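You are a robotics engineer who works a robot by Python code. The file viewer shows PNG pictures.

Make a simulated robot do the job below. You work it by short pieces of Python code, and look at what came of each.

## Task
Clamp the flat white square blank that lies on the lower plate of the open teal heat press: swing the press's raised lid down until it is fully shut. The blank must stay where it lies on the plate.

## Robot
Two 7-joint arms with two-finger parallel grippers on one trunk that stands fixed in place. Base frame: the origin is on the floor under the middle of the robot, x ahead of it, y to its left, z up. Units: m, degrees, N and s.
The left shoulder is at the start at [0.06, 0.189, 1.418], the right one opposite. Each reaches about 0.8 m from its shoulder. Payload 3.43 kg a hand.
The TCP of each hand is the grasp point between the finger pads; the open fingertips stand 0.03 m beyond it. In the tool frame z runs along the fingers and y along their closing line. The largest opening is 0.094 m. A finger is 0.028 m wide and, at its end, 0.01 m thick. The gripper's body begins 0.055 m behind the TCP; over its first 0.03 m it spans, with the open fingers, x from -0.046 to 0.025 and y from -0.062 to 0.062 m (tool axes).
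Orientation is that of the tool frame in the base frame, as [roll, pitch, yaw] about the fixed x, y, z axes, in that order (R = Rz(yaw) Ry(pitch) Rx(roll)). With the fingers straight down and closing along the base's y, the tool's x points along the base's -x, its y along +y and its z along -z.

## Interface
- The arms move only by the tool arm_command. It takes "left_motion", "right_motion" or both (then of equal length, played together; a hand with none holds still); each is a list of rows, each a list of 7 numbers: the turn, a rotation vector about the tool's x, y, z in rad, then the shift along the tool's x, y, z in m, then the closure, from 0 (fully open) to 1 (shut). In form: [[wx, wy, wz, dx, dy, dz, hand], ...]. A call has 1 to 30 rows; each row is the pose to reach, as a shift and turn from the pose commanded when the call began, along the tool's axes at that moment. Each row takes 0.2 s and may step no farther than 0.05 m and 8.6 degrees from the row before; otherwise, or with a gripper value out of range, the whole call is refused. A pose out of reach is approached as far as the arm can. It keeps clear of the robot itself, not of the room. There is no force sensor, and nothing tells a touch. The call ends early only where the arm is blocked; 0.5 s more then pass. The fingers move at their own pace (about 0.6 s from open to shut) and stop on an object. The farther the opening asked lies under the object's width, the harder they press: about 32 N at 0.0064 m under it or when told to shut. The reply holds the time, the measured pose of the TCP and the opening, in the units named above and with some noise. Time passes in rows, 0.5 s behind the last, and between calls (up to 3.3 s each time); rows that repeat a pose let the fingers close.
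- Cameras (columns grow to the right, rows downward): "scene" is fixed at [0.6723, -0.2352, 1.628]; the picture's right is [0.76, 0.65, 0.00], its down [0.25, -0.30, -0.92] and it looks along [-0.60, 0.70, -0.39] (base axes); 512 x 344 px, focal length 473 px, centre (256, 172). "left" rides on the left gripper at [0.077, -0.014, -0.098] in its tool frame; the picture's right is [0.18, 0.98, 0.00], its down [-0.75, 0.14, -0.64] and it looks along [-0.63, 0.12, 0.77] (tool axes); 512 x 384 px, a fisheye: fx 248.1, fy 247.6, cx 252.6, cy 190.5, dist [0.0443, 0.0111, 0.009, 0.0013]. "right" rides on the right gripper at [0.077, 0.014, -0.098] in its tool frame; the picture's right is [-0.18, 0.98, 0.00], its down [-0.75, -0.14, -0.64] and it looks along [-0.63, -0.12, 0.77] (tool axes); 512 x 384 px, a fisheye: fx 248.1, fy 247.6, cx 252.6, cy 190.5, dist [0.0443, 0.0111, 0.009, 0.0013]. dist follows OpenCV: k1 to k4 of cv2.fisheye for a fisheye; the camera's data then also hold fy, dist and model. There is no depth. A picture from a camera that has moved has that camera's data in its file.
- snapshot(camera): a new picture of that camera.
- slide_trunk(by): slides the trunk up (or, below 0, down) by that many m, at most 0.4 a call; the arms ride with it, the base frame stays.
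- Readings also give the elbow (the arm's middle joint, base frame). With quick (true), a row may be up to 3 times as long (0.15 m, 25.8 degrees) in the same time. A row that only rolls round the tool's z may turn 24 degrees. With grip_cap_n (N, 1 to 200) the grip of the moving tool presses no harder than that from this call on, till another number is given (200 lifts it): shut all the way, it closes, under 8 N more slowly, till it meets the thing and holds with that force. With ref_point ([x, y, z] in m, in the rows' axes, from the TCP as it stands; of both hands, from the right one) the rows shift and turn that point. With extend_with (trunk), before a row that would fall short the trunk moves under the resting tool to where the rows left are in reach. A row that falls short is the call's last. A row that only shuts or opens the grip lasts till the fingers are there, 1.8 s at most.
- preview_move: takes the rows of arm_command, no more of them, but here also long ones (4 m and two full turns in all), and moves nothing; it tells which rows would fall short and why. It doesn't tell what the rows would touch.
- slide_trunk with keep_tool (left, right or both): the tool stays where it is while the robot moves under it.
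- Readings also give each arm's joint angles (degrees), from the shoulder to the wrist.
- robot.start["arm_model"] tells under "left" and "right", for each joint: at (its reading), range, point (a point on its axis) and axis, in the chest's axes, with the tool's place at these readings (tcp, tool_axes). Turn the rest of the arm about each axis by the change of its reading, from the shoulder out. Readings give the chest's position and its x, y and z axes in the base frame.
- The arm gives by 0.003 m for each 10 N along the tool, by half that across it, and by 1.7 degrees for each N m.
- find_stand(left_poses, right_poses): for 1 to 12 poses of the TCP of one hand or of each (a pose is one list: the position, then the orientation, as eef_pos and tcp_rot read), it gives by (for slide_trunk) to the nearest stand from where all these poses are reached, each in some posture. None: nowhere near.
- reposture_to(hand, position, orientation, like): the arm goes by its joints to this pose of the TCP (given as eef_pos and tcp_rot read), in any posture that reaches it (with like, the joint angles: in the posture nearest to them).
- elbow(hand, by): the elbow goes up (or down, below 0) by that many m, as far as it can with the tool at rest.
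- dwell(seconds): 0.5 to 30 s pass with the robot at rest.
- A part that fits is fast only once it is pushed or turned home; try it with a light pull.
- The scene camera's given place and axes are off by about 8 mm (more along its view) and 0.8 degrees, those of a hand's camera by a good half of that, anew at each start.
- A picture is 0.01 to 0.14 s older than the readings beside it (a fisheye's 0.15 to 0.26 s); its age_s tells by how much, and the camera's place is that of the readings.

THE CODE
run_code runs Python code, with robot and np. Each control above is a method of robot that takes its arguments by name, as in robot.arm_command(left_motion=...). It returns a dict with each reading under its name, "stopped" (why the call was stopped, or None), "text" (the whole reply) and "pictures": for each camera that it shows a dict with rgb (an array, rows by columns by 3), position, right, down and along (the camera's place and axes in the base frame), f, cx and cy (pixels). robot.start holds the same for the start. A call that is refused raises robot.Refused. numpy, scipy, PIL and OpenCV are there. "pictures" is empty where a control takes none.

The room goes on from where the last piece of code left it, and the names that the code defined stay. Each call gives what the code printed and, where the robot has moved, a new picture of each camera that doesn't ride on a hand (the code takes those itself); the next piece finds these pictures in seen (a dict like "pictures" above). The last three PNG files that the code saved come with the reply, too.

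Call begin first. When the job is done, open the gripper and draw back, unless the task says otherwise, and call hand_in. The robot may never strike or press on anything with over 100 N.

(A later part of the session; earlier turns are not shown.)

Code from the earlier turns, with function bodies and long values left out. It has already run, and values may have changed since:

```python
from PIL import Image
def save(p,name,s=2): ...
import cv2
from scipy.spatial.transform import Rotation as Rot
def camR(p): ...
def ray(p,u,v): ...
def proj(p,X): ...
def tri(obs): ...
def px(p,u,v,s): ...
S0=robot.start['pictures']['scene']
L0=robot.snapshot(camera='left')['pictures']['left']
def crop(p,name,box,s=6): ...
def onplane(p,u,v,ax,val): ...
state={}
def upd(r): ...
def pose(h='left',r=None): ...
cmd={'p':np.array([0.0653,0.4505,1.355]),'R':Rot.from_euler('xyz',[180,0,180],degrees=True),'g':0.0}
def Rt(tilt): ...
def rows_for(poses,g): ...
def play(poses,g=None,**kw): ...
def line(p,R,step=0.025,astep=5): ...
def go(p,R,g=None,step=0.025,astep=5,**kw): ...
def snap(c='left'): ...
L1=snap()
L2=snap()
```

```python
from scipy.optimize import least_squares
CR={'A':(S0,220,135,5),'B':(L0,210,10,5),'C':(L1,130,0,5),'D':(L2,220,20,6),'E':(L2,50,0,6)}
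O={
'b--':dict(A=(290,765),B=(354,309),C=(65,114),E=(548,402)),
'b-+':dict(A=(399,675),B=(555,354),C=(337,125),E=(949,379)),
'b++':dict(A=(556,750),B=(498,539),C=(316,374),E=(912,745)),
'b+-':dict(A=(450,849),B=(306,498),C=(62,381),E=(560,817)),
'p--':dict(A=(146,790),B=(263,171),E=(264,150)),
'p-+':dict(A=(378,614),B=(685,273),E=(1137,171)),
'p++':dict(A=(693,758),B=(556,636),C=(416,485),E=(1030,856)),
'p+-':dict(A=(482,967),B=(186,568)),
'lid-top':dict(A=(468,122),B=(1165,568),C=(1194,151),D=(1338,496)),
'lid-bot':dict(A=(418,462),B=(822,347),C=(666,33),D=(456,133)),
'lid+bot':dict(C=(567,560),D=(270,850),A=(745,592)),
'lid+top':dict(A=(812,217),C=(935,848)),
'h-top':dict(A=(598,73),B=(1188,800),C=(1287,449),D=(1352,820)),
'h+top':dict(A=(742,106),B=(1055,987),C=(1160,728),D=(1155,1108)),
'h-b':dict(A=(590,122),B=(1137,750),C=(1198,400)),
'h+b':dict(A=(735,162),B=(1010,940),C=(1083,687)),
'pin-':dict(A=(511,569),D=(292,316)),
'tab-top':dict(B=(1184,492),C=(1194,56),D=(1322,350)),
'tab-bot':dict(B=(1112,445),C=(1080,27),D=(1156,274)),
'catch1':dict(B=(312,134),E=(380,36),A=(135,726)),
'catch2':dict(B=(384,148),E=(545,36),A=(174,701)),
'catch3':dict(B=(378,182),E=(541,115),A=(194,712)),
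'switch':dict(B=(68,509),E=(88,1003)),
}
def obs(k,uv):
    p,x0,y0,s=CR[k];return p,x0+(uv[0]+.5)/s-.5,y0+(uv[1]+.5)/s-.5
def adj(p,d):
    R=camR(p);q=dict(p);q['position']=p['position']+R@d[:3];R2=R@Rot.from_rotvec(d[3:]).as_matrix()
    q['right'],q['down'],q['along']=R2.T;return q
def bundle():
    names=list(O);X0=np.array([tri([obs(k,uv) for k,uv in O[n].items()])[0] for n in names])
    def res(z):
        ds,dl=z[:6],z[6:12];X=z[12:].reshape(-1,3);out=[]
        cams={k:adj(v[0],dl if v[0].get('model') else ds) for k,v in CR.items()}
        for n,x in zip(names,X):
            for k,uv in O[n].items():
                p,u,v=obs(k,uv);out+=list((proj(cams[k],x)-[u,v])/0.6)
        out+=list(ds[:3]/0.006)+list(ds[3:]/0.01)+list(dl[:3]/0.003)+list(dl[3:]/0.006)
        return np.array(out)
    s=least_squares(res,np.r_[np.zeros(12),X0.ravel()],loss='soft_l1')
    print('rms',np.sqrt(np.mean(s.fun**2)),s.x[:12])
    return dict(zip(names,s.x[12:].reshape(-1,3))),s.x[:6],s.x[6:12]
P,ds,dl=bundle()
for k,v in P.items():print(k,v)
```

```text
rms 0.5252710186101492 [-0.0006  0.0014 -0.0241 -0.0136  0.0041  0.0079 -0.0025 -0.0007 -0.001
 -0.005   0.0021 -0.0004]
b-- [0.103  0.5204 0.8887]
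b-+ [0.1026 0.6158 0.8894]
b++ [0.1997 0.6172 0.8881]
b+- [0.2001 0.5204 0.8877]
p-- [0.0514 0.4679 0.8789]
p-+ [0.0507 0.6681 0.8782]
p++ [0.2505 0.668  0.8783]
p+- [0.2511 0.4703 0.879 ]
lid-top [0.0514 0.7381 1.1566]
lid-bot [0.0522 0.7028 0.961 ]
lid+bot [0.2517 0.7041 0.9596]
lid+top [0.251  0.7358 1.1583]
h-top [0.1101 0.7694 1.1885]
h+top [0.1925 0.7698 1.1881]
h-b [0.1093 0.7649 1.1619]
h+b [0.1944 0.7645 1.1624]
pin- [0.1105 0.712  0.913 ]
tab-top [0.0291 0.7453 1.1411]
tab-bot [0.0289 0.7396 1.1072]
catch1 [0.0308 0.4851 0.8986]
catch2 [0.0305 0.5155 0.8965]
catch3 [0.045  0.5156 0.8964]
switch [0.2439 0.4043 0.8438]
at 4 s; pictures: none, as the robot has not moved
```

```python
AM=robot.start['arm_model']['left']
def fk(q,h=1.418,all=False):
    T=np.eye(4);pts=[]
    for i in range(7):
        a=np.array(AM['axis'][i]);a/=np.linalg.norm(a);c=np.array(AM['point'][i])
        pts.append(T[:3,:3]@c+T[:3,3]+[0,0,h])
        R=Rot.from_rotvec(a*np.radians(q[i]-AM['at'][i])).as_matrix()
        M=np.eye(4);M[:3,:3]=R;M[:3,3]=c-R@c;T=T@M
    p=T[:3,:3]@np.array(AM['tcp'])+T[:3,3]+[0,0,h]
    R=Rot.from_matrix(T[:3,:3]@np.array(AM['tool_axes']).T)
    return (p,R,np.array(pts)) if all else (p,R)
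print(fk(state['r']['left_joint angles'])[0],pose()[0])
rg=np.array(AM['range'])
def ik(p,R,h,q0):
    def f(q):
        a,B=fk(q,h);return np.r_[(a-p)*1000,(B*R.inv()).as_rotvec()*300,(q-q0)*0.01]
    s=least_squares(f,np.clip(q0,rg[:,0]+3,rg[:,1]-3),bounds=(rg[:,0]+2,rg[:,1]-2))
    return s.x,np.linalg.norm(s.fun[:6])
H=np.array([0.151,0.712,0.913]);rad=0.281
def barpos(a): return H+rad*np.array([0,-np.cos(np.radians(a)),np.sin(np.radians(a))])
for h in (1.418,1.32,1.22):
  for t0,t1 in ((25,10),(30,30)):
    q=np.array([80,40,20,60,-10,35,-70.]);print('h',h,t0,t1)
    for a in (102,85,70,55,40,20,0):
        t=t1+(t0-t1)*a/102;R=Rt(t);p=barpos(a)-R.apply([0,0,0.015])
        q,e=ik(p,R,h,q);print(' ',a,np.round(q),round(e,1),fk(q,h,True)[2][[3,5]].round(2).tolist())
```

```text
[0.1041 0.5001 1.1296] [0.1028 0.5023 1.1284]
h 1.418 25 10
  102 [ 79.  46.  26.  61. -11.  23. -70.] 0.0 [[0.11, 0.46, 1.54], [0.15, 0.68, 1.39]]
  85 [ 78.  29.  37.  78. -18.  16. -61.] 0.0 [[0.11, 0.42, 1.59], [0.15, 0.6, 1.4]]
  70 [ 76.  15.  52.  84. -27.  11. -49.] 0.0 [[0.11, 0.38, 1.6], [0.15, 0.54, 1.38]]
  55 [ 73.   1.  74.  80. -36.   9. -38.] 0.0 [[0.11, 0.35, 1.58], [0.15, 0.48, 1.35]]
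  40 [ 70.  -6.  93.  74. -53.   7. -18.] 0.0 [[0.11, 0.32, 1.55], [0.15, 0.44, 1.31]]
  20 [  67.   14.   93.   69. -150.   10.   83.] 0.0 [[0.13, 0.35, 1.49], [0.15, 0.4, 1.22]]
  0 [  66.   42.   93.   46. -158.   11.   92.] 0.0 [[0.14, 0.36, 1.4], [0.15, 0.39, 1.13]]
h 1.418 30 30
  102 [ 79.  42.  32.  61. -20.  16. -61.] 0.0 [[0.11, 0.45, 1.55], [0.15, 0.66, 1.38]]
  85 [ 77.  16.  61.  65. -36.  11. -43.] 0.0 [[0.11, 0.39, 1.57], [0.15, 0.58, 1.38]]
  70 [ 74.  -7.  89.  62. -47.  11. -30.] 0.0 [[0.1, 0.32, 1.56], [0.15, 0.51, 1.37]]
  55 [  70.  -13.   93.   76. -114.   11.   42.] 0.0 [[0.1, 0.31, 1.57], [0.15, 0.44, 1.33]]
  40 [  65.   -5.   93.   84. -148.   23.   81.] 0.0 [[0.12, 0.32, 1.55], [0.15, 0.39, 1.28]]
  20 [  59.   21.   93.   76. -156.   39.   98.] 0.0 [[0.16, 0.35, 1.47], [0.15, 0.34, 1.2]]
  0 [  56.   51.   89.   55. -156.   43.  102.] 0.0 [[0.17, 0.35, 1.37], [0.15, 0.32, 1.1]]
h 1.32 25 10
  102 [ 79.  38.  21.  63.  -8.  34. -74.] 0.0 [[0.11, 0.43, 1.5], [0.15, 0.68, 1.39]]
  85 [ 78.  21.  29.  82. -10.  27. -70.] 0.0 [[0.1, 0.38, 1.55], [0.15, 0.6, 1.4]]
  70 [ 76.  10.  35.  95. -14.  21. -64.] 0.0 [[0.1, 0.34, 1.57], [0.15, 0.54, 1.38]]
  55 [ 73.   1.  45. 104. -21.  15. -53.] 0.0 [[0.1, 0.32, 1.57], [0.15, 0.48, 1.35]]
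  40 [ 70.  -9.  65. 101. -31.  10. -40.] 0.0 [[0.1, 0.3, 1.54], [0.15, 0.44, 1.31]]
  20 [ 67. -15.  93.  86. -49.   7. -18.] 0.0 [[0.11, 0.3, 1.47], [0.15, 0.4, 1.22]]
  0 [  66.   13.   93.   72. -149.    8.   83.] 0.0 [[0.13, 0.35, 1.4], [0.15, 0.39, 1.13]]
h 1.32 30 30
  102 [ 79.  34.  25.  67. -13.  26. -69.] 0.0 [[0.11, 0.42, 1.51], [0.15, 0.66, 1.38]]
  85 [ 77.  14.  36.  84. -22.  17. -57.] 0.0 [[0.1, 0.37, 1.55], [0.15, 0.58, 1.38]]
  70 [ 74.  -5.  56.  89. -36.  13. -41.] 0.0 [[0.1, 0.31, 1.55], [0.15, 0.51, 1.37]]
  55 [ 70. -16.  66.  99. -76.  10.   3.] 0.0 [[0.09, 0.28, 1.55], [0.15, 0.44, 1.33]]
  40 [  65.  -16.   72.  107. -131.   16.   64.] 0.0 [[0.1, 0.28, 1.53], [0.15, 0.39, 1.28]]
  20 [  59.  -13.   93.   97. -146.   27.   87.] 0.0 [[0.13, 0.3, 1.47], [0.15, 0.34, 1.2]]
  0 [  56.   20.   93.   79. -155.   41.  101.] 0.0 [[0.17, 0.34, 1.38], [0.15, 0.32, 1.1]]
h 1.22 25 10
  102 [ 79.  34.  14.  59.  -6.  49. -77.] 0.0 [[0.1, 0.41, 1.43], [0.15, 0.68, 1.39]]
  85 [ 78.  16.  21.  78.  -7.  43. -74.] 0.0 [[0.1, 0.35, 1.48], [0.15, 0.6, 1.4]]
  70 [ 76.   4.  26.  94.  -8.  38. -70.] 0.0 [[0.09, 0.3, 1.5], [0.15, 0.54, 1.38]]
  55 [ 73.  -5.  31. 106. -10.  31. -65.] 0.0 [[0.08, 0.27, 1.51], [0.15, 0.48, 1.35]]
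  40 [ 70. -10.  38. 116. -14.  22. -57.] 0.0 [[0.09, 0.26, 1.5], [0.15, 0.44, 1.31]]
  20 [ 67. -16.  61. 112. -26.  12. -42.] 0.0 [[0.1, 0.27, 1.46], [0.15, 0.4, 1.22]]
  0 [ 66. -15.  90.  90. -34.   7. -33.] 0.0 [[0.11, 0.3, 1.38], [0.15, 0.39, 1.13]]
h 1.22 30 30
  102 [ 79.  29.  18.  64.  -8.  40. -74.] 0.0 [[0.1, 0.4, 1.44], [0.15, 0.66, 1.38]]
  85 [ 77.  10.  25.  84. -12.  32. -68.] 0.0 [[0.09, 0.33, 1.49], [0.15, 0.58, 1.38]]
  70 [ 74.  -3.  31.  99. -19.  25. -59.] 0.0 [[0.09, 0.28, 1.5], [0.15, 0.51, 1.37]]
  55 [ 70. -16.  41. 110. -32.  19. -42.] 0.0 [[0.08, 0.24, 1.5], [0.15, 0.44, 1.33]]
  40 [ 65. -16.  41. 125. -81.  12.  12.] 0.0 [[0.08, 0.24, 1.5], [0.15, 0.39, 1.28]]
  20 [  59.  -16.   62.  124. -136.   22.   76.] 0.0 [[0.11, 0.27, 1.46], [0.15, 0.34, 1.2]]
  0 [  56.   -6.   85.  105. -149.   33.   94.] 0.0 [[0.14, 0.31, 1.38], [0.15, 0.32, 1.1]]
at 4 s; pictures: none, as the robot has not moved
```

```python
for h in (1.22,1.19):
  for t0,t1 in ((30,0),(30,5)):
    q=np.array([80,40,20,60,-10,35,-70.]);print('h',h,t0,t1)
    for a in (102,85,70,55,40,20,0):
        t=t1+(t0-t1)*a/102;R=Rt(t);p=barpos(a)-R.apply([0,0,0.015])
        q,e=ik(p,R,h,q);print(' ',a,np.round(q),round(e,1))
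cmd['p'],cmd['R']=pose()
go([0.143,0.56,1.29],Rt(22),step=0.015)
go([0.15,0.60,1.30],Rt(15),step=0.015)
```

```text
h 1.22 30 0
  102 [ 79.  29.  18.  64.  -8.  40. -74.] 0.0
  85 [ 77.  14.  22.  81.  -8.  39. -72.] 0.0
  70 [ 75.   3.  26.  94.  -8.  37. -70.] 0.0
  55 [ 73.  -4.  30. 105.  -8.  34. -67.] 0.0
  40 [ 71.  -7.  36. 114.  -8.  27. -64.] 0.0
  20 [ 69.  -2.  46. 116.  -8.  15. -61.] 0.0
  0 [ 70.  15.  54. 106.   0.   5. -70.] 0.0
h 1.22 30 5
  102 [ 79.  29.  18.  64.  -8.  40. -74.] 0.0
  85 [ 77.  13.  22.  81.  -9.  38. -71.] 0.0
  70 [ 75.   2.  27.  95. -10.  35. -68.] 0.0
  55 [ 73.  -6.  31. 107. -11.  31. -65.] 0.0
  40 [ 70.  -9.  37. 115. -12.  24. -59.] 0.0
  20 [ 68.  -8.  52. 115. -18.  12. -50.] 0.0
  0 [ 68.   1.  71.  98. -23.   5. -45.] 0.0
h 1.19 30 0
  102 [ 79.  29.  15.  62.  -8.  45. -75.] 0.0
  85 [ 77.  14.  19.  78.  -8.  44. -73.] 0.0
  70 [ 75.   3.  23.  92.  -7.  43. -71.] 0.0
  55 [ 73.  -6.  27. 104.  -7.  39. -68.] 0.0
  40 [ 71. -10.  33. 113.  -7.  33. -66.] 0.0
  20 [ 69.  -6.  42. 118.  -6.  21. -64.] 0.0
  0 [ 70.   9.  52. 110.   0.  10. -70.] 0.0
h 1.19 30 5
  102 [ 79.  29.  15.  62.  -8.  45. -75.] 0.0
  85 [ 77.  13.  20.  79.  -8.  43. -73.] 0.0
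  70 [ 75.   1.  24.  93.  -8.  41. -70.] 0.0
  55 [ 73.  -7.  28. 105.  -9.  36. -66.] 0.0
  40 [ 70. -12.  34. 115. -10.  29. -62.] 0.0
  20 [ 68. -10.  45. 119. -13.  16. -55.] 0.0
  0 [ 68.   1.  62. 107. -18.   6. -50.] 0.0
stopped None pos [0.145  0.5608 1.2913] err [0.002  0.0008 0.0013] roterr [ 0.1 -0.   0. ] w 0.0938 q [73.7, 27.8, -12.6, 137.3, -45.6, 8.7, -29.8] elb [0.1023, 0.3333, 1.7065] t 7.5
stopped None pos [0.151  0.6014 1.3002] err [0.001  0.0014 0.0002] roterr [0.1999 0.1002 0.0998] w 0.0938 q [75.6, 33.9, -15.0, 123.0, -9.7, 23.6, -67.1] elb [0.102, 0.3556, 1.6916] t 8.5
at 8 s; pictures: scene
```

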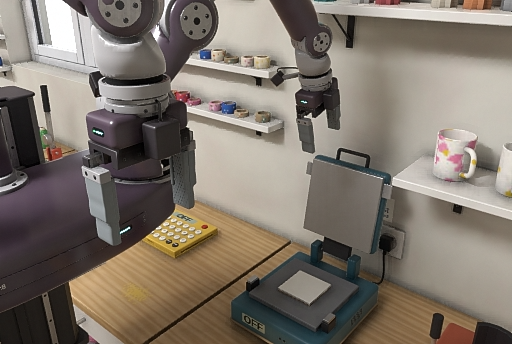

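```python
r=upd(robot.slide_trunk(by=-0.22,keep_tool='left'));print(r['text'])
cmd['p'],cmd['R']=pose()
go([0.13,0.69,1.27],Rt(25),step=0.015)
L3=snap();save(L3,'l3.png')
go([0.10,0.56,1.10],Rt(5),step=0.02)
L4=snap();save(L4,'l4.png')
```

```text
clock: 11.2
left_eef_pos: [0.1509, 0.6018, 1.3003]
left_tcp_rot: [164.7, -0.1, -179.8]
left_grip_width: 0.0938
left_joint angles: [75.6, 24.6, -22.2, 112.1, -5.1, 50.6, -72.8]
left_elbow: [0.0869, 0.2929, 1.5782]
left hand out of reach, approached as far as the arm can: row 1
right_eef_pos: [0.2847, 0.0313, 1.2531]
right_tcp_rot: [-180.0, 0.0, -179.9]
right_grip_width: 0.0942
right_joint angles: [-44.3, 10.6, -6.8, 122.5, 0.0, 53.7, 44.2]
right_elbow: [0.1145, -0.1382, 1.5901]
trunk travel left (down, up): [-0.851, 0.139]
chest position: [-0.0009, 0.0024, 1.2789]
chest axes: [[1.0, 0.0, -0.0002], [0.0, 1.0, -0.0015], [0.0002, 0.0015, 1.0]]
stopped None pos [0.1306 0.6896 1.2686] err [ 0.0006 -0.0004 -0.0014] roterr [-0.3003 -0.0992 -0.3003] w 0.0938 q [80.4, 34.3, -19.7, 103.8, -6.3, 37.2, -76.5] elb [0.087, 0.3484, 1.5589] t 13.1
stopped None pos [0.1002 0.557  1.103 ] err [ 0.0002 -0.003   0.003 ] roterr [-0.0007 -0.2    -0.4   ] w 0.0938 q [83.6, 34.7, -6.4, 124.3, -1.2, 22.3, -82.8] elb [0.0821, 0.3822, 1.5322] t 15.8
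at 16 s; pictures: scene, l3.png, l4.png
```

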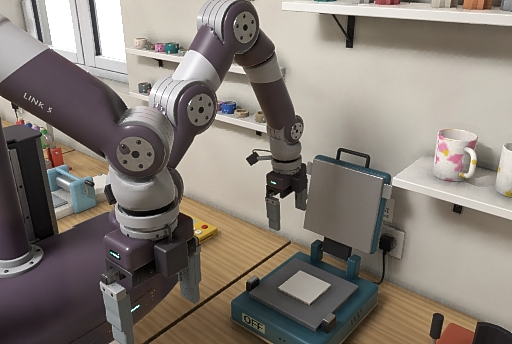

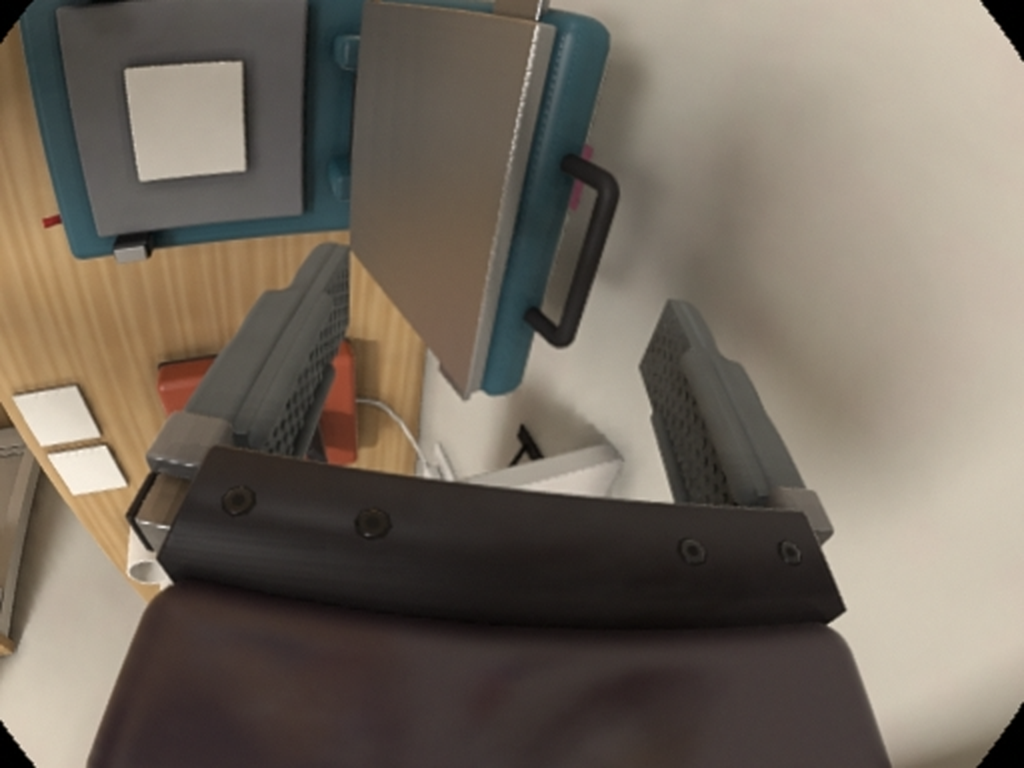

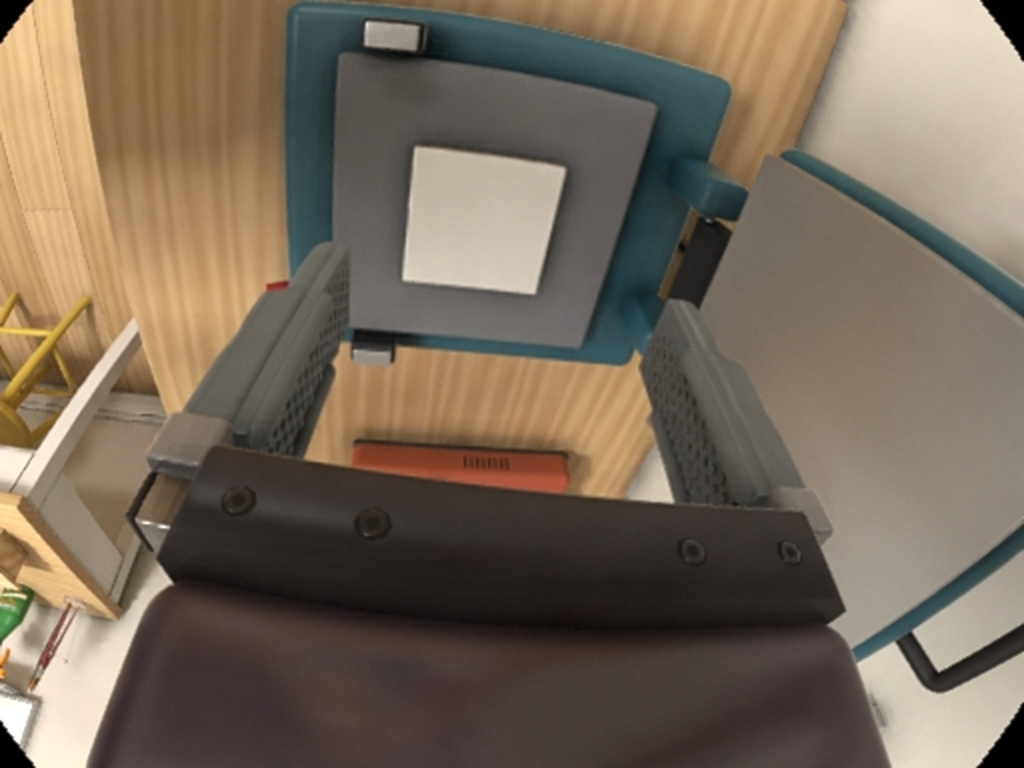

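```python
crop(L3,'c1.png',(160,0,340,210),6)
crop(L3,'c2.png',(10,0,190,140),7)
crop(L4,'c3.png',(130,0,410,190),5)
```

```text
at 16 s; pictures: c1.png, c2.png, c3.png
```

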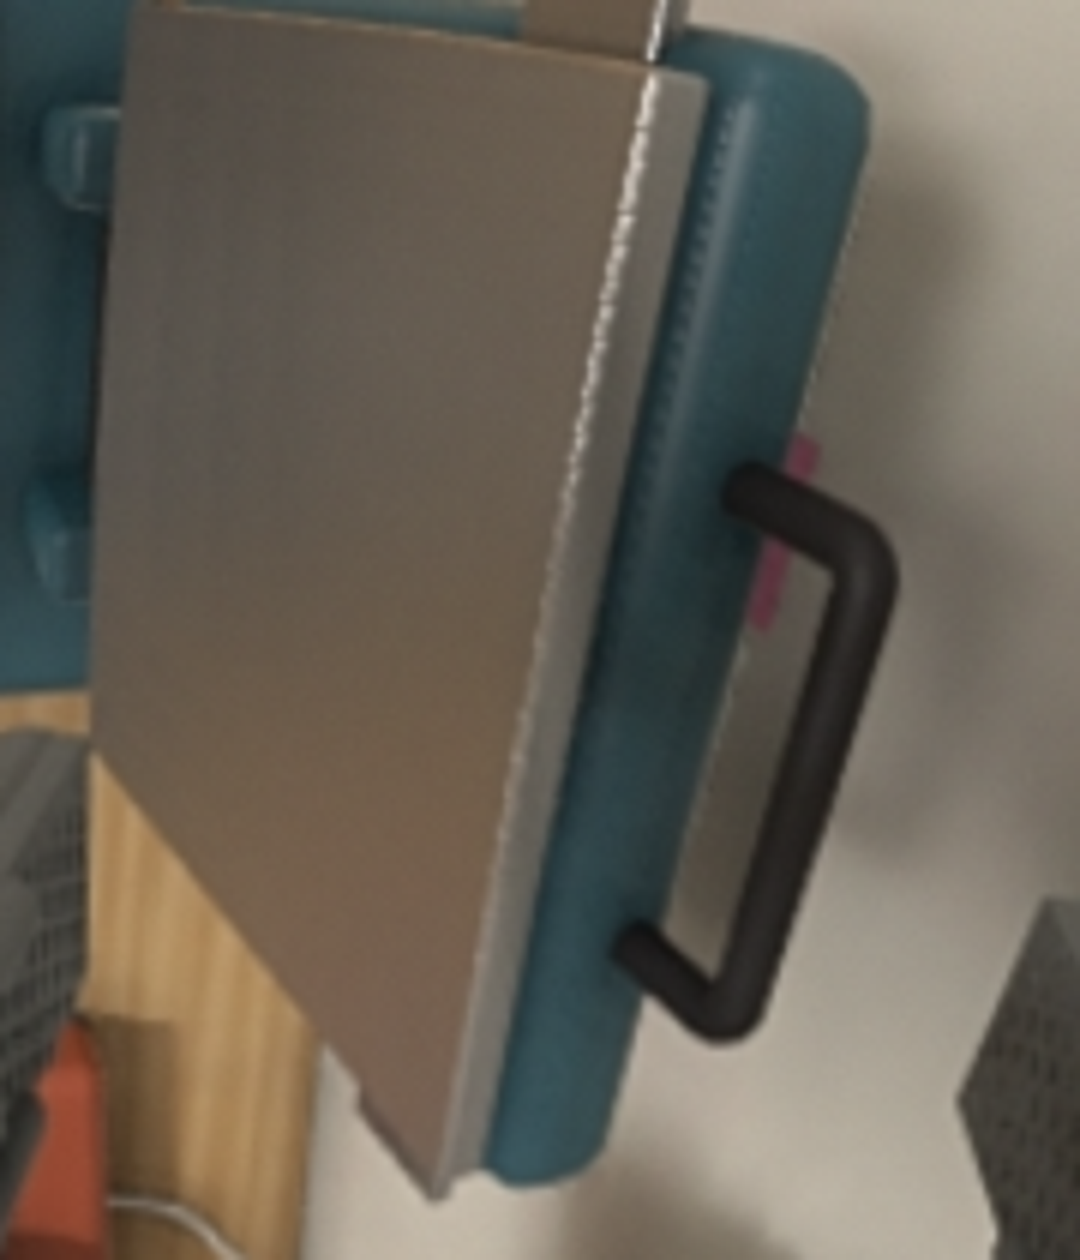

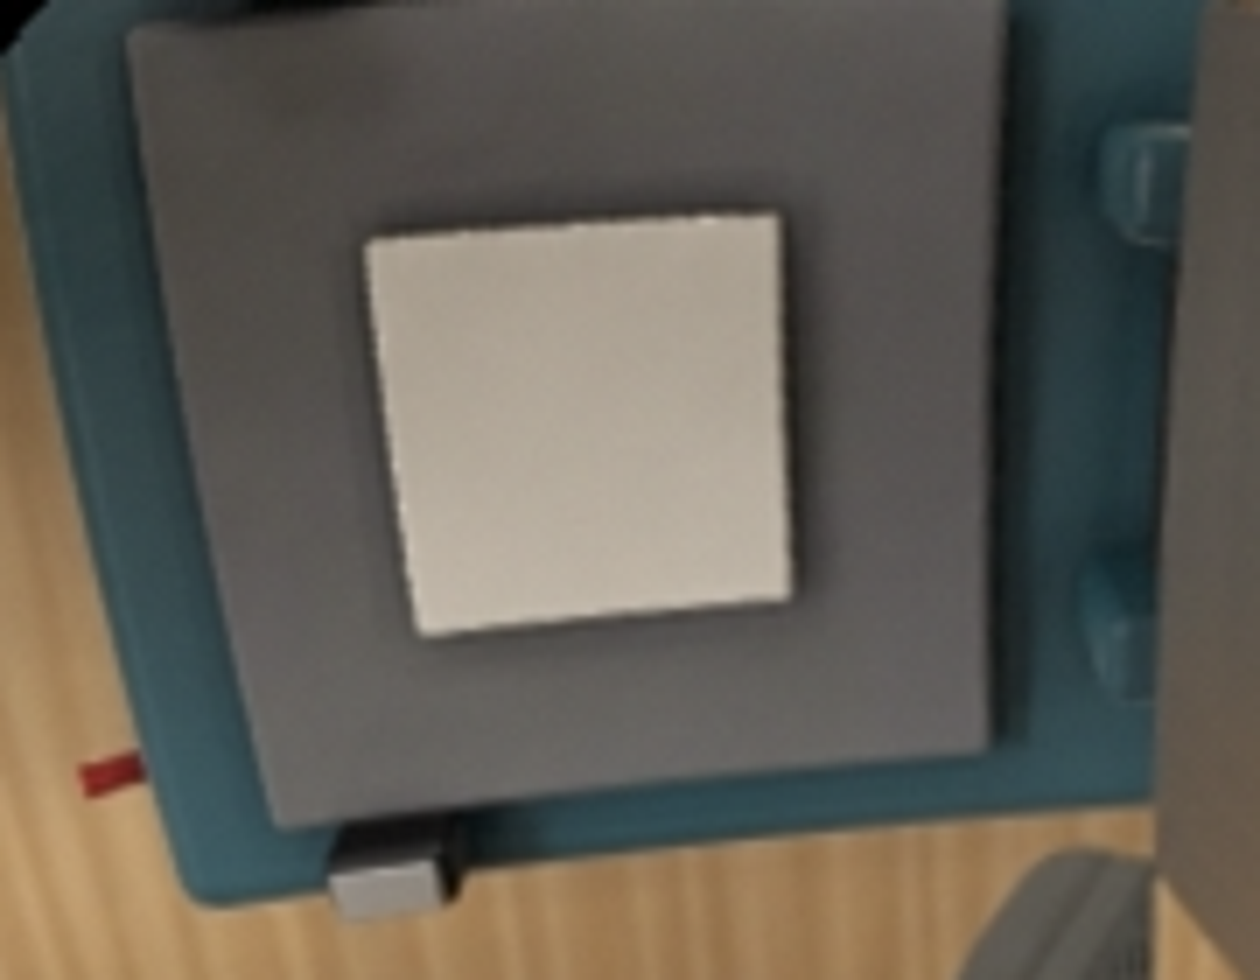

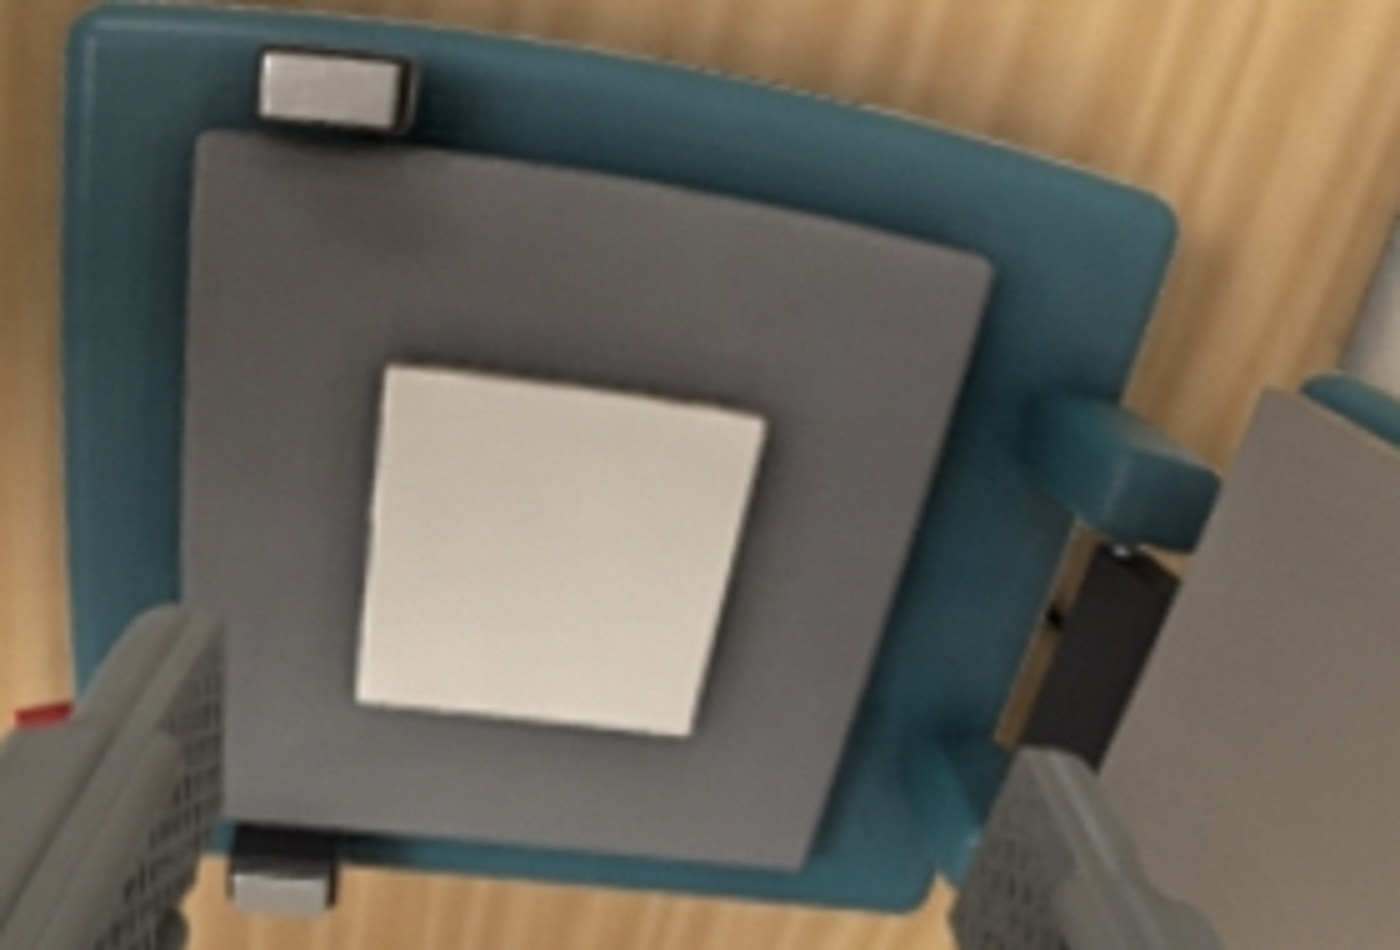

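```python
CR.update({'F':(L3,160,0,6),'G':(L3,10,0,7),'H':(L4,130,0,5),'I':(L4,0,0,2)})
add={'b--':dict(G=(365,241),H=(387,367)),'b-+':dict(G=(779,214),H=(766,420)),'b++':dict(G=(792,597),H=(690,736)),'b+-':dict(G=(420,636),H=(357,700)),
'p--':dict(G=(128,32),H=(200,130)),'p-+':dict(H=(995,262)),'p++':dict(G=(988,747),H=(801,869)),'p+-':dict(G=(277,828)),
'lid-top':dict(F=(652,68)),'lid-bot':dict(F=(135,8),H=(1267,386)),'lid+top':dict(F=(436,1200)),'lid+bot':dict(F=(92,745)),
'h-top':dict(F=(868,555)),'h+top':dict(F=(727,1020),I=(937,682)),'h-b':dict(F=(745,487)),'h+b':dict(F=(635,943)),
'pin-':dict(H=(1122,550)),'catch1':dict(H=(263,53)),'catch2':dict(H=(402,64)),'catch3':dict(H=(395,125)),'switch':dict(G=(82,782),H=(18,718))}
for k,v in add.items():O[k].update(v)
P,ds,dl=bundle()
for k,v in P.items():print(k,v)
```

```text
rms 0.7370346985595696 [-0.0022  0.0005 -0.0283 -0.0114  0.006   0.0078  0.002   0.0012 -0.0018
 -0.0029 -0.0027  0.0036]
b-- [0.1024 0.5227 0.8903]
b-+ [0.1023 0.6191 0.8905]
b++ [0.1996 0.6194 0.89  ]
b+- [0.1998 0.5223 0.8891]
p-- [0.0502 0.4705 0.8791]
p-+ [0.0502 0.6715 0.88  ]
p++ [0.2506 0.6702 0.88  ]
p+- [0.2507 0.472  0.8804]
lid-top [0.0521 0.7392 1.1607]
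lid-bot [0.0517 0.706  0.9636]
lid+bot [0.252  0.7061 0.9619]
lid+top [0.2524 0.7367 1.163 ]
h-top [0.1109 0.7713 1.1919]
h+top [0.1926 0.7705 1.1923]
h-b [0.11   0.7661 1.1658]
h+b [0.1951 0.7666 1.1655]
pin- [0.1109 0.7166 0.9143]
tab-top [0.0297 0.7474 1.1451]
tab-bot [0.0295 0.7417 1.1112]
catch1 [0.0294 0.4875 0.9002]
catch2 [0.0291 0.5182 0.8981]
catch3 [0.0436 0.5182 0.8977]
switch [0.2418 0.4052 0.8462]
at 16 s; pictures: none, as the robot has not moved
```

```python
H=np.array([0.152,0.718,0.912]);bar=np.array([0.152,0.771,1.192]);rad=np.linalg.norm(bar-H);a0=np.degrees(np.arctan2(bar[2]-H[2],H[1]-bar[1]));print(rad,a0)
def tilt(a): return float(np.clip(20*(a-25)/(a0-25),0,20))
def arcpose(a,d=0.017):
    R=Rt(tilt(a));return barpos(a)-R.apply([0,0,d]),R
for h in (1.279,1.24,1.21):
    q=np.array([80,45,-20,90,-6,40,-76.]);print('h',h)
    for a in (a0,85,70,55,40,30,20,10,0):
        p,R=arcpose(a)
        q,e=ik(p,R,h,q);print(' ',round(a),np.round(q),round(e,1))
```

```text
0.2849719284420835 100.71846229959165
h 1.279
  101 [ 80.  56. -19.  77.  -5.  47. -77.] 0.0
  85 [ 78.  43. -17.  97.  -5.  42. -75.] 0.0
  70 [ 77.  34. -14. 112.  -5.  37. -73.] 0.0
  55 [ 75.  29. -11. 125.  -4.  30. -71.] 0.0
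  40 [ 73.  29.  -6. 133.  -3.  20. -70.] 0.0
  30 [ 72.  33.  -2. 136.  -2.  12. -70.] 0.0
  20 [ 71.  39.   3. 136.   0.   3. -71.] 0.0
  10 [ 70.  47.   7. 133.  -0.  -7. -70.] 0.0
  0 [ 69.  56.   9. 128.  -0. -13. -69.] 0.0
h 1.24
  101 [ 80.  50. -12.  69.  -4.  53. -78.] 1.2
  85 [ 78.  36.  -9.  89.  -4.  49. -76.] 0.0
  70 [ 77.  26.  -6. 105.  -4.  44. -74.] 0.0
  55 [ 75.  19.  -2. 118.  -3.  38. -72.] 0.0
  40 [ 73.  18.   3. 127.  -2.  28. -71.] 0.0
  30 [ 72.  21.   7. 130.  -1.  21. -71.] 0.0
  20 [ 71.  25.  12. 131.   0.  11. -71.] 0.0
  10 [ 70.  32.  17. 130.   1.   1. -71.] 0.0
  0 [ 69.  41.  21. 125.  -0.  -7. -69.] 0.0
h 1.21
  101 [ 80.  47. -12.  71.  -4.  53. -78.] 13.1
  85 [ 78.  36. -12.  88.  -4.  53. -76.] 3.4
  70 [ 77.  25. -10. 103.  -4.  50. -75.] 0.0
  55 [ 75.  18.  -6. 117.  -3.  43. -73.] 0.0
  40 [ 73.  16.  -1. 127.  -2.  34. -71.] 0.0
  30 [ 72.  18.   3. 131.  -1.  27. -71.] 0.0
  20 [ 71.  22.   8. 134.   0.  17. -71.] 0.0
  10 [ 70.  28.  13. 133.   0.   6. -70.] 0.0
  0 [ 69.  36.  17. 130.  -0.  -3. -69.] 0.0
at 16 s; pictures: none, as the robot has not moved
```

```python
go([0.152,0.59,1.26],Rt(20),g=0.66,step=0.02)
pg,Rg=arcpose(a0)
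go(pg-Rg.apply([0,0,0.05]),Rg,step=0.015)
L5=snap()
def mark(p,pts,name,box=None,s=2,d=None):
    q=adj(p,dl if p.get('model') else ds)
    im=Image.fromarray(p['rgb']);box=box or (0,0,im.width,im.height);im=im.crop(box)
    a=np.array(im.resize((im.width*s,im.height*s),Image.BICUBIC))
    for X in pts:
        u=(proj(q,X)-box[:2]+.5)*s-.5;cv2.circle(a,(int(round(u[0])),int(round(u[1]))),3,(0,255,0),-1)
    Image.fromarray(a).save(name)
mark(L5,[P['h-top'],P['h+top'],bar]+[cmd['p']+Rg.apply([0,0,z]) for z in (0,0.03)],'l5.png')
```

```text
stopped None pos [0.1532 0.5897 1.2591] err [ 0.0012 -0.0003 -0.0009] roterr [-0.1998  0.1003 -0.1998] w 0.032 q [74.2, 19.3, -13.7, 120.0, -9.2, 35.5, -67.8] elb [0.0888, 0.2897, 1.5805] t 18.0
stopped None pos [0.153  0.747  1.2542] err [ 0.001  -0.0011 -0.0008] roterr [-0.2     0.0003 -0.2   ] w 0.032 q [79.2, 47.5, -16.5, 77.8, -4.6, 51.8, -77.2] elb [0.1015, 0.4137, 1.5035] t 20.8
at 21 s; pictures: scene, l5.png
```

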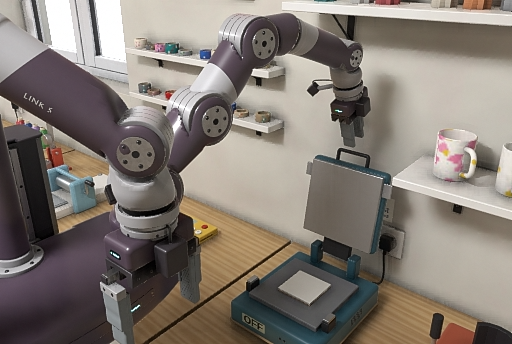

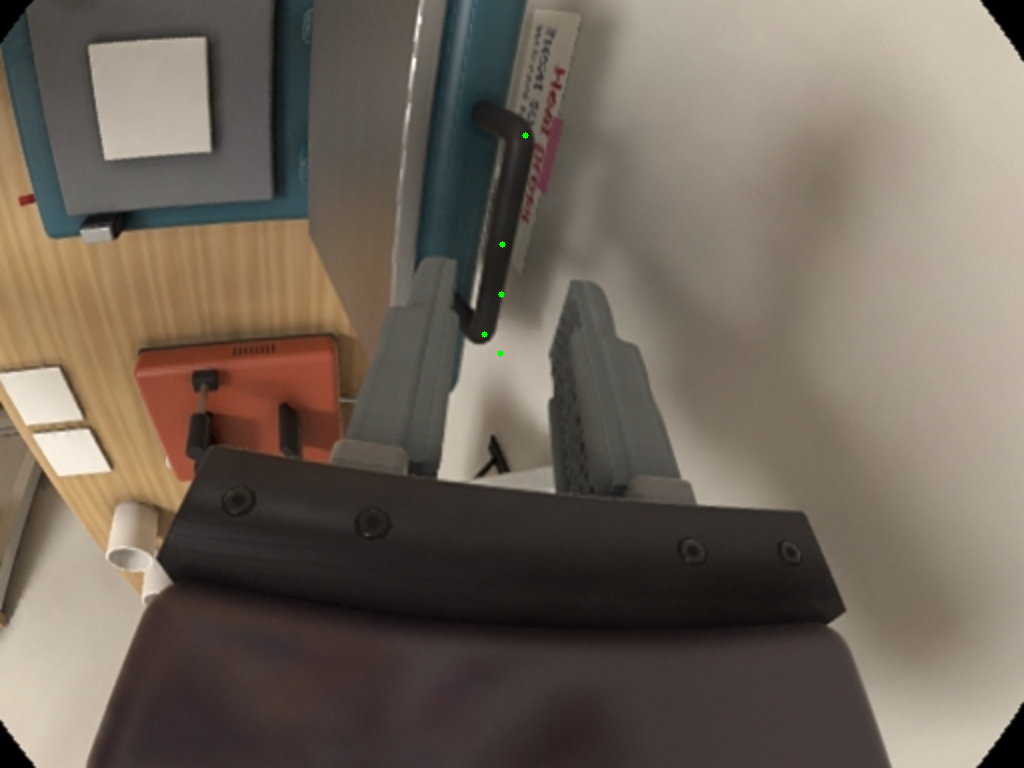

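```python
def rectify(p,y,xr,zr,name,res=0.0003):
    q=adj(p,dl if p.get('model') else ds)
    xs=np.arange(xr[0],xr[1],res);zs=np.arange(zr[1],zr[0],-res)
    X,Z=np.meshgrid(xs,zs);W=np.stack([X,np.full_like(X,y),Z],-1)
    c=(W-q['position'])@camR(q)
    if p.get('model'):
        r=np.hypot(c[...,0],c[...,1]);t=np.arctan2(r,c[...,2]);k=p['dist'];td=t*(1+k[0]*t**2+k[1]*t**4+k[2]*t**6+k[3]*t**8)
        u=p['cx']+p['f']*td*c[...,0]/r;v=p['cy']+p['fy']*td*c[...,1]/r
    else: u=p['cx']+p['f']*c[...,0]/c[...,2];v=p['cy']+p['f']*c[...,1]/c[...,2]
    Image.fromarray(cv2.remap(p['rgb'],u.astype('f4'),v.astype('f4'),cv2.INTER_CUBIC)).save(name)
rectify(L5,0.835,(0.0,0.3),(0.95,1.22),'note.png')
crop(L5,'c1.png',(200,0,330,190),6)
```

```text
at 21 s; pictures: note.png, c1.png
```

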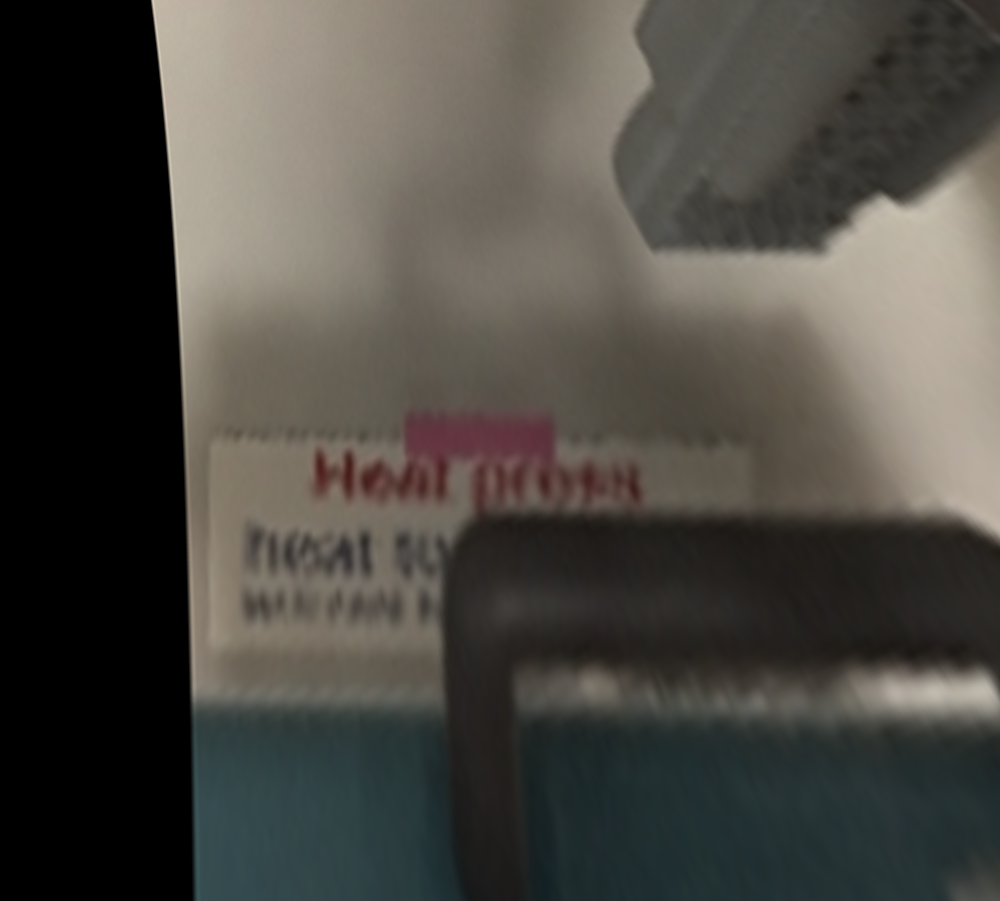

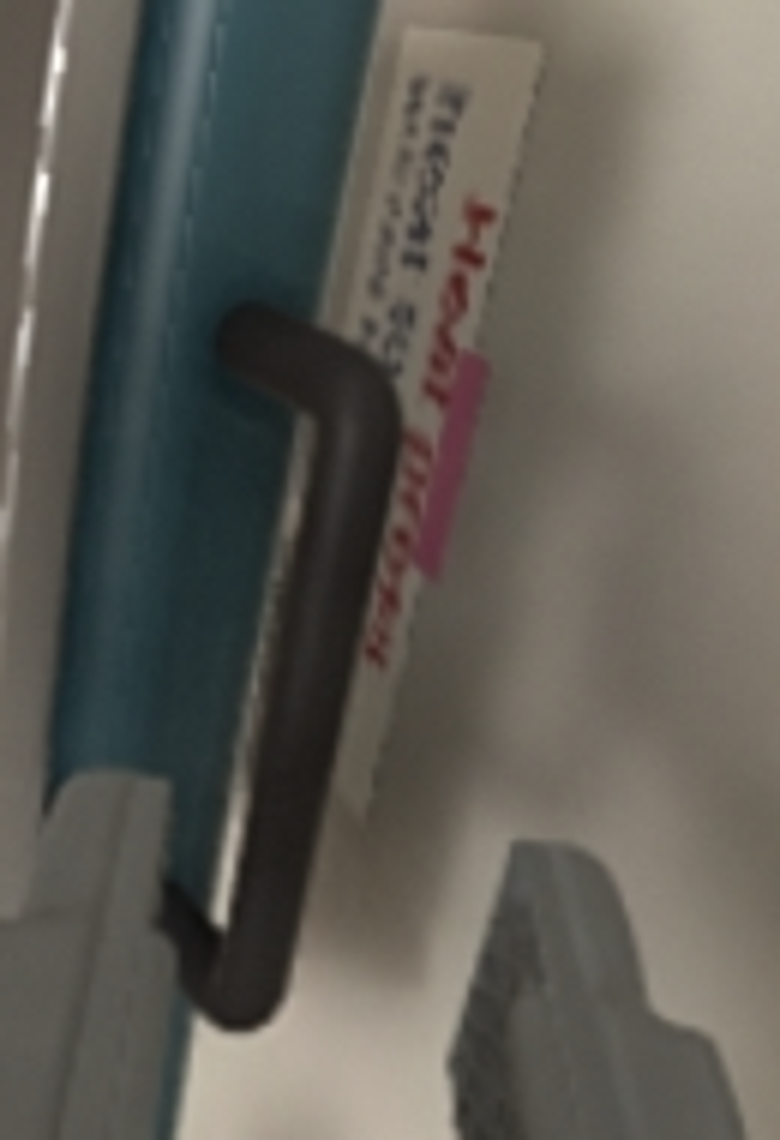

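```python
CR.update({'J':(L5,200,0,6),'K':(L5,0,0,2)})
for k,v in {'h-top':dict(J=(358,402)),'h+top':dict(J=(245,998)),'h-b':dict(J=(245,335)),'b--':dict(K=(89,44)),'b-+':dict(K=(206,37)),'b++':dict(K=(211,152)),'b+-':dict(K=(105,160))}.items():O[k].update(v)
P,ds,dl=bundle()
for k in ('h-top','h+top','h-b','pin-','b--','b++','lid-top','lid-bot'):print(k,P[k])
bar=(P['h-top']+P['h+top'])/2;H[0]=bar[0];rad=np.linalg.norm(bar-H);a0=np.degrees(np.arctan2(bar[2]-H[2],H[1]-bar[1]));print(bar,rad,a0)
pg,Rg=arcpose(a0)
go(pg,Rg,g=0.70,step=0.008)
L6=snap();mark(L6,[P['h-top'],P['h+top'],bar]+[cmd['p']+Rg.apply([0,0,z]) for z in (0,0.03)],'l6.png')
```

```text
rms 0.766798383177819 [-0.0028  0.0003 -0.0268 -0.0116  0.0061  0.0064  0.002   0.0011 -0.0017
 -0.0026 -0.0025  0.0036]
h-top [0.1106 0.7695 1.1925]
h+top [0.1917 0.7695 1.1925]
h-b [0.1091 0.7638 1.1677]
pin- [0.1106 0.7162 0.9148]
b-- [0.1021 0.5228 0.8905]
b++ [0.199  0.6189 0.891 ]
lid-top [0.052  0.7392 1.1606]
lid-bot [0.0516 0.706  0.9636]
[0.1511 0.7695 1.1925] 0.2851667711383141 100.40303652740737
stopped None pos [0.1514 0.764  1.2092] err [0.0003 0.0003 0.0007] roterr [-0.4    0.001 -0.3  ] w 0.0278 q [79.6, 51.9, -14.3, 76.2, -4.8, 46.7, -77.2] elb [0.1058, 0.4354, 1.4821] t 23.0
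at 23 s; pictures: scene, l6.png
```

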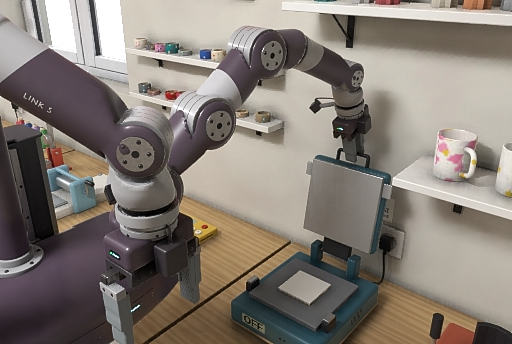

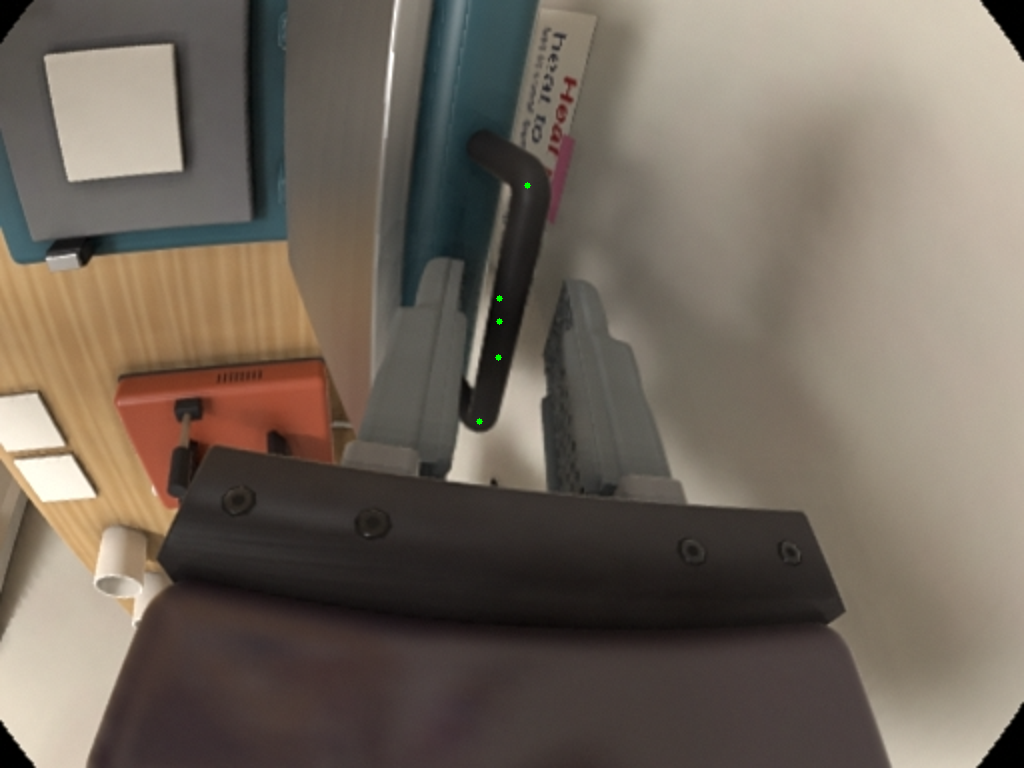

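```python
r=play([(cmd['p'],cmd['R'])]*3,1.0,grip_cap_n=25)
L7=snap();save(L7,'l7.png')
ang=a0
def swing(a1,da=2.0):
    global ang
    n=int(np.ceil(abs(ang-a1)/da));r=play([arcpose(a) for a in np.linspace(ang,a1,n+1)[1:]]);ang=a1;return r
if 0.004<r['left_grip_width']<0.016:
    swing(80)
    L8=snap();save(L8,'l8.png')
```

```text
stopped None pos [0.1513 0.7619 1.208 ] err [ 0.0002 -0.0018 -0.0005] roterr [-0.4003 -0.0986 -0.4003] w 0.0096 q [79.7, 51.9, -14.3, 76.3, -4.6, 46.7, -77.4] elb [0.1058, 0.4354, 1.4821] t 24.4
stopped None pos [0.1516 0.6646 1.2115] err [0.0005 0.0004 0.0022] roterr [ 0.6112 -0.3011 -0.1984] w 0.0097 q [78.0, 34.5, -9.6, 100.2, -4.2, 40.0, -75.2] elb [0.098, 0.3718, 1.5388] t 27.0
at 27 s; pictures: scene, l7.png, l8.png
```

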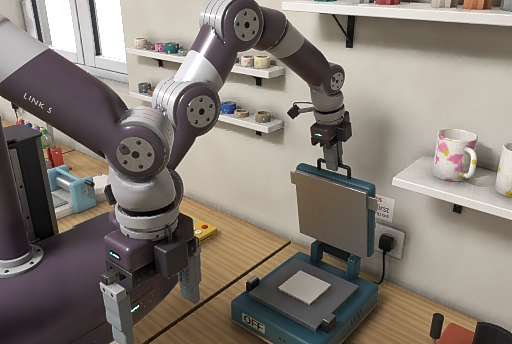

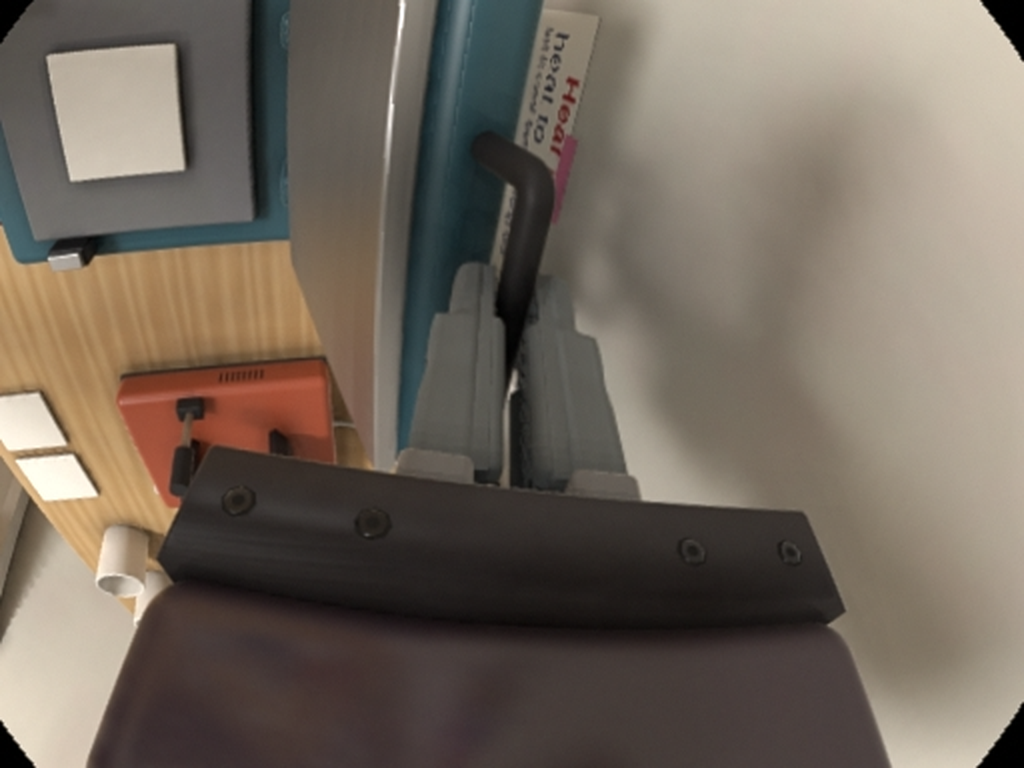

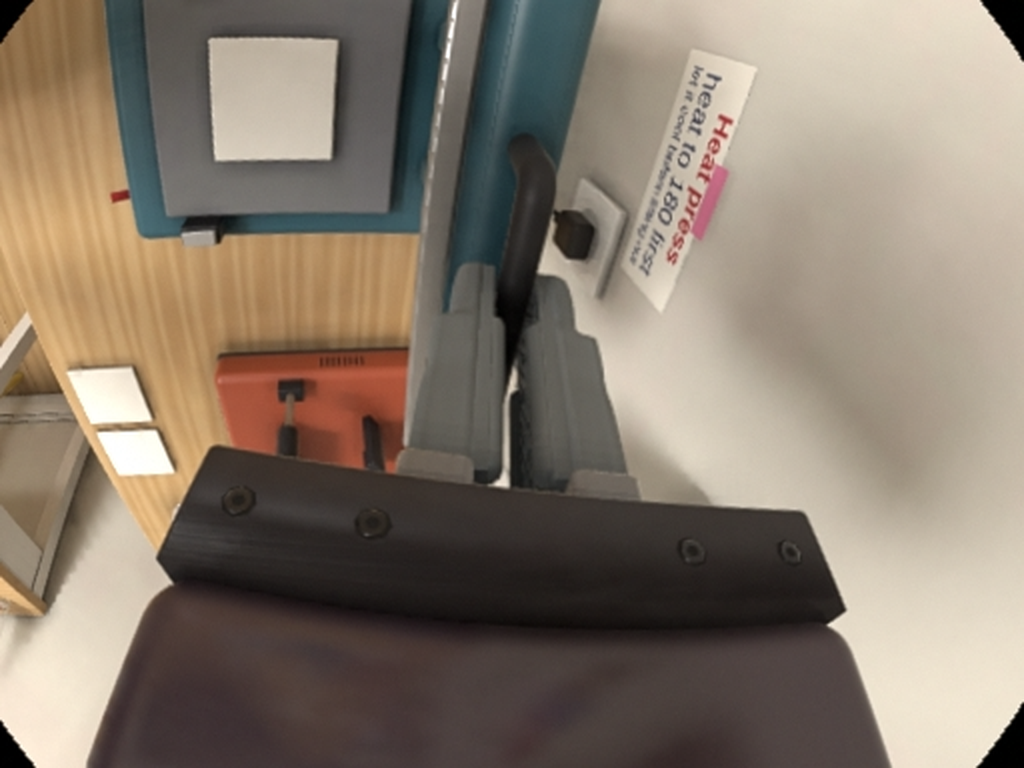

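```python
swing(60);L9=snap();save(L9,'l9.png')
swing(40);L10=snap();save(L10,'l10.png')
```

```text
stopped None pos [0.1528 0.5699 1.1765] err [ 0.0017 -0.0028  0.0008] roterr [-0.0834 -0.3    -0.0002] w 0.0097 q [75.5, 24.2, -3.8, 118.1, -3.7, 32.5, -72.4] elb [0.1003, 0.3364, 1.5605] t 29.6
stopped None pos [0.1513 0.4965 1.1125] err [ 0.0002 -0.0019  0.0002] roterr [ 0.4219 -0.2993  0.2011] w 0.0097 q [72.9, 22.6, 3.8, 129.8, -3.0, 19.4, -69.9] elb [0.1087, 0.3466, 1.5535] t 31.9
at 32 s; pictures: scene, l9.png, l10.png
```

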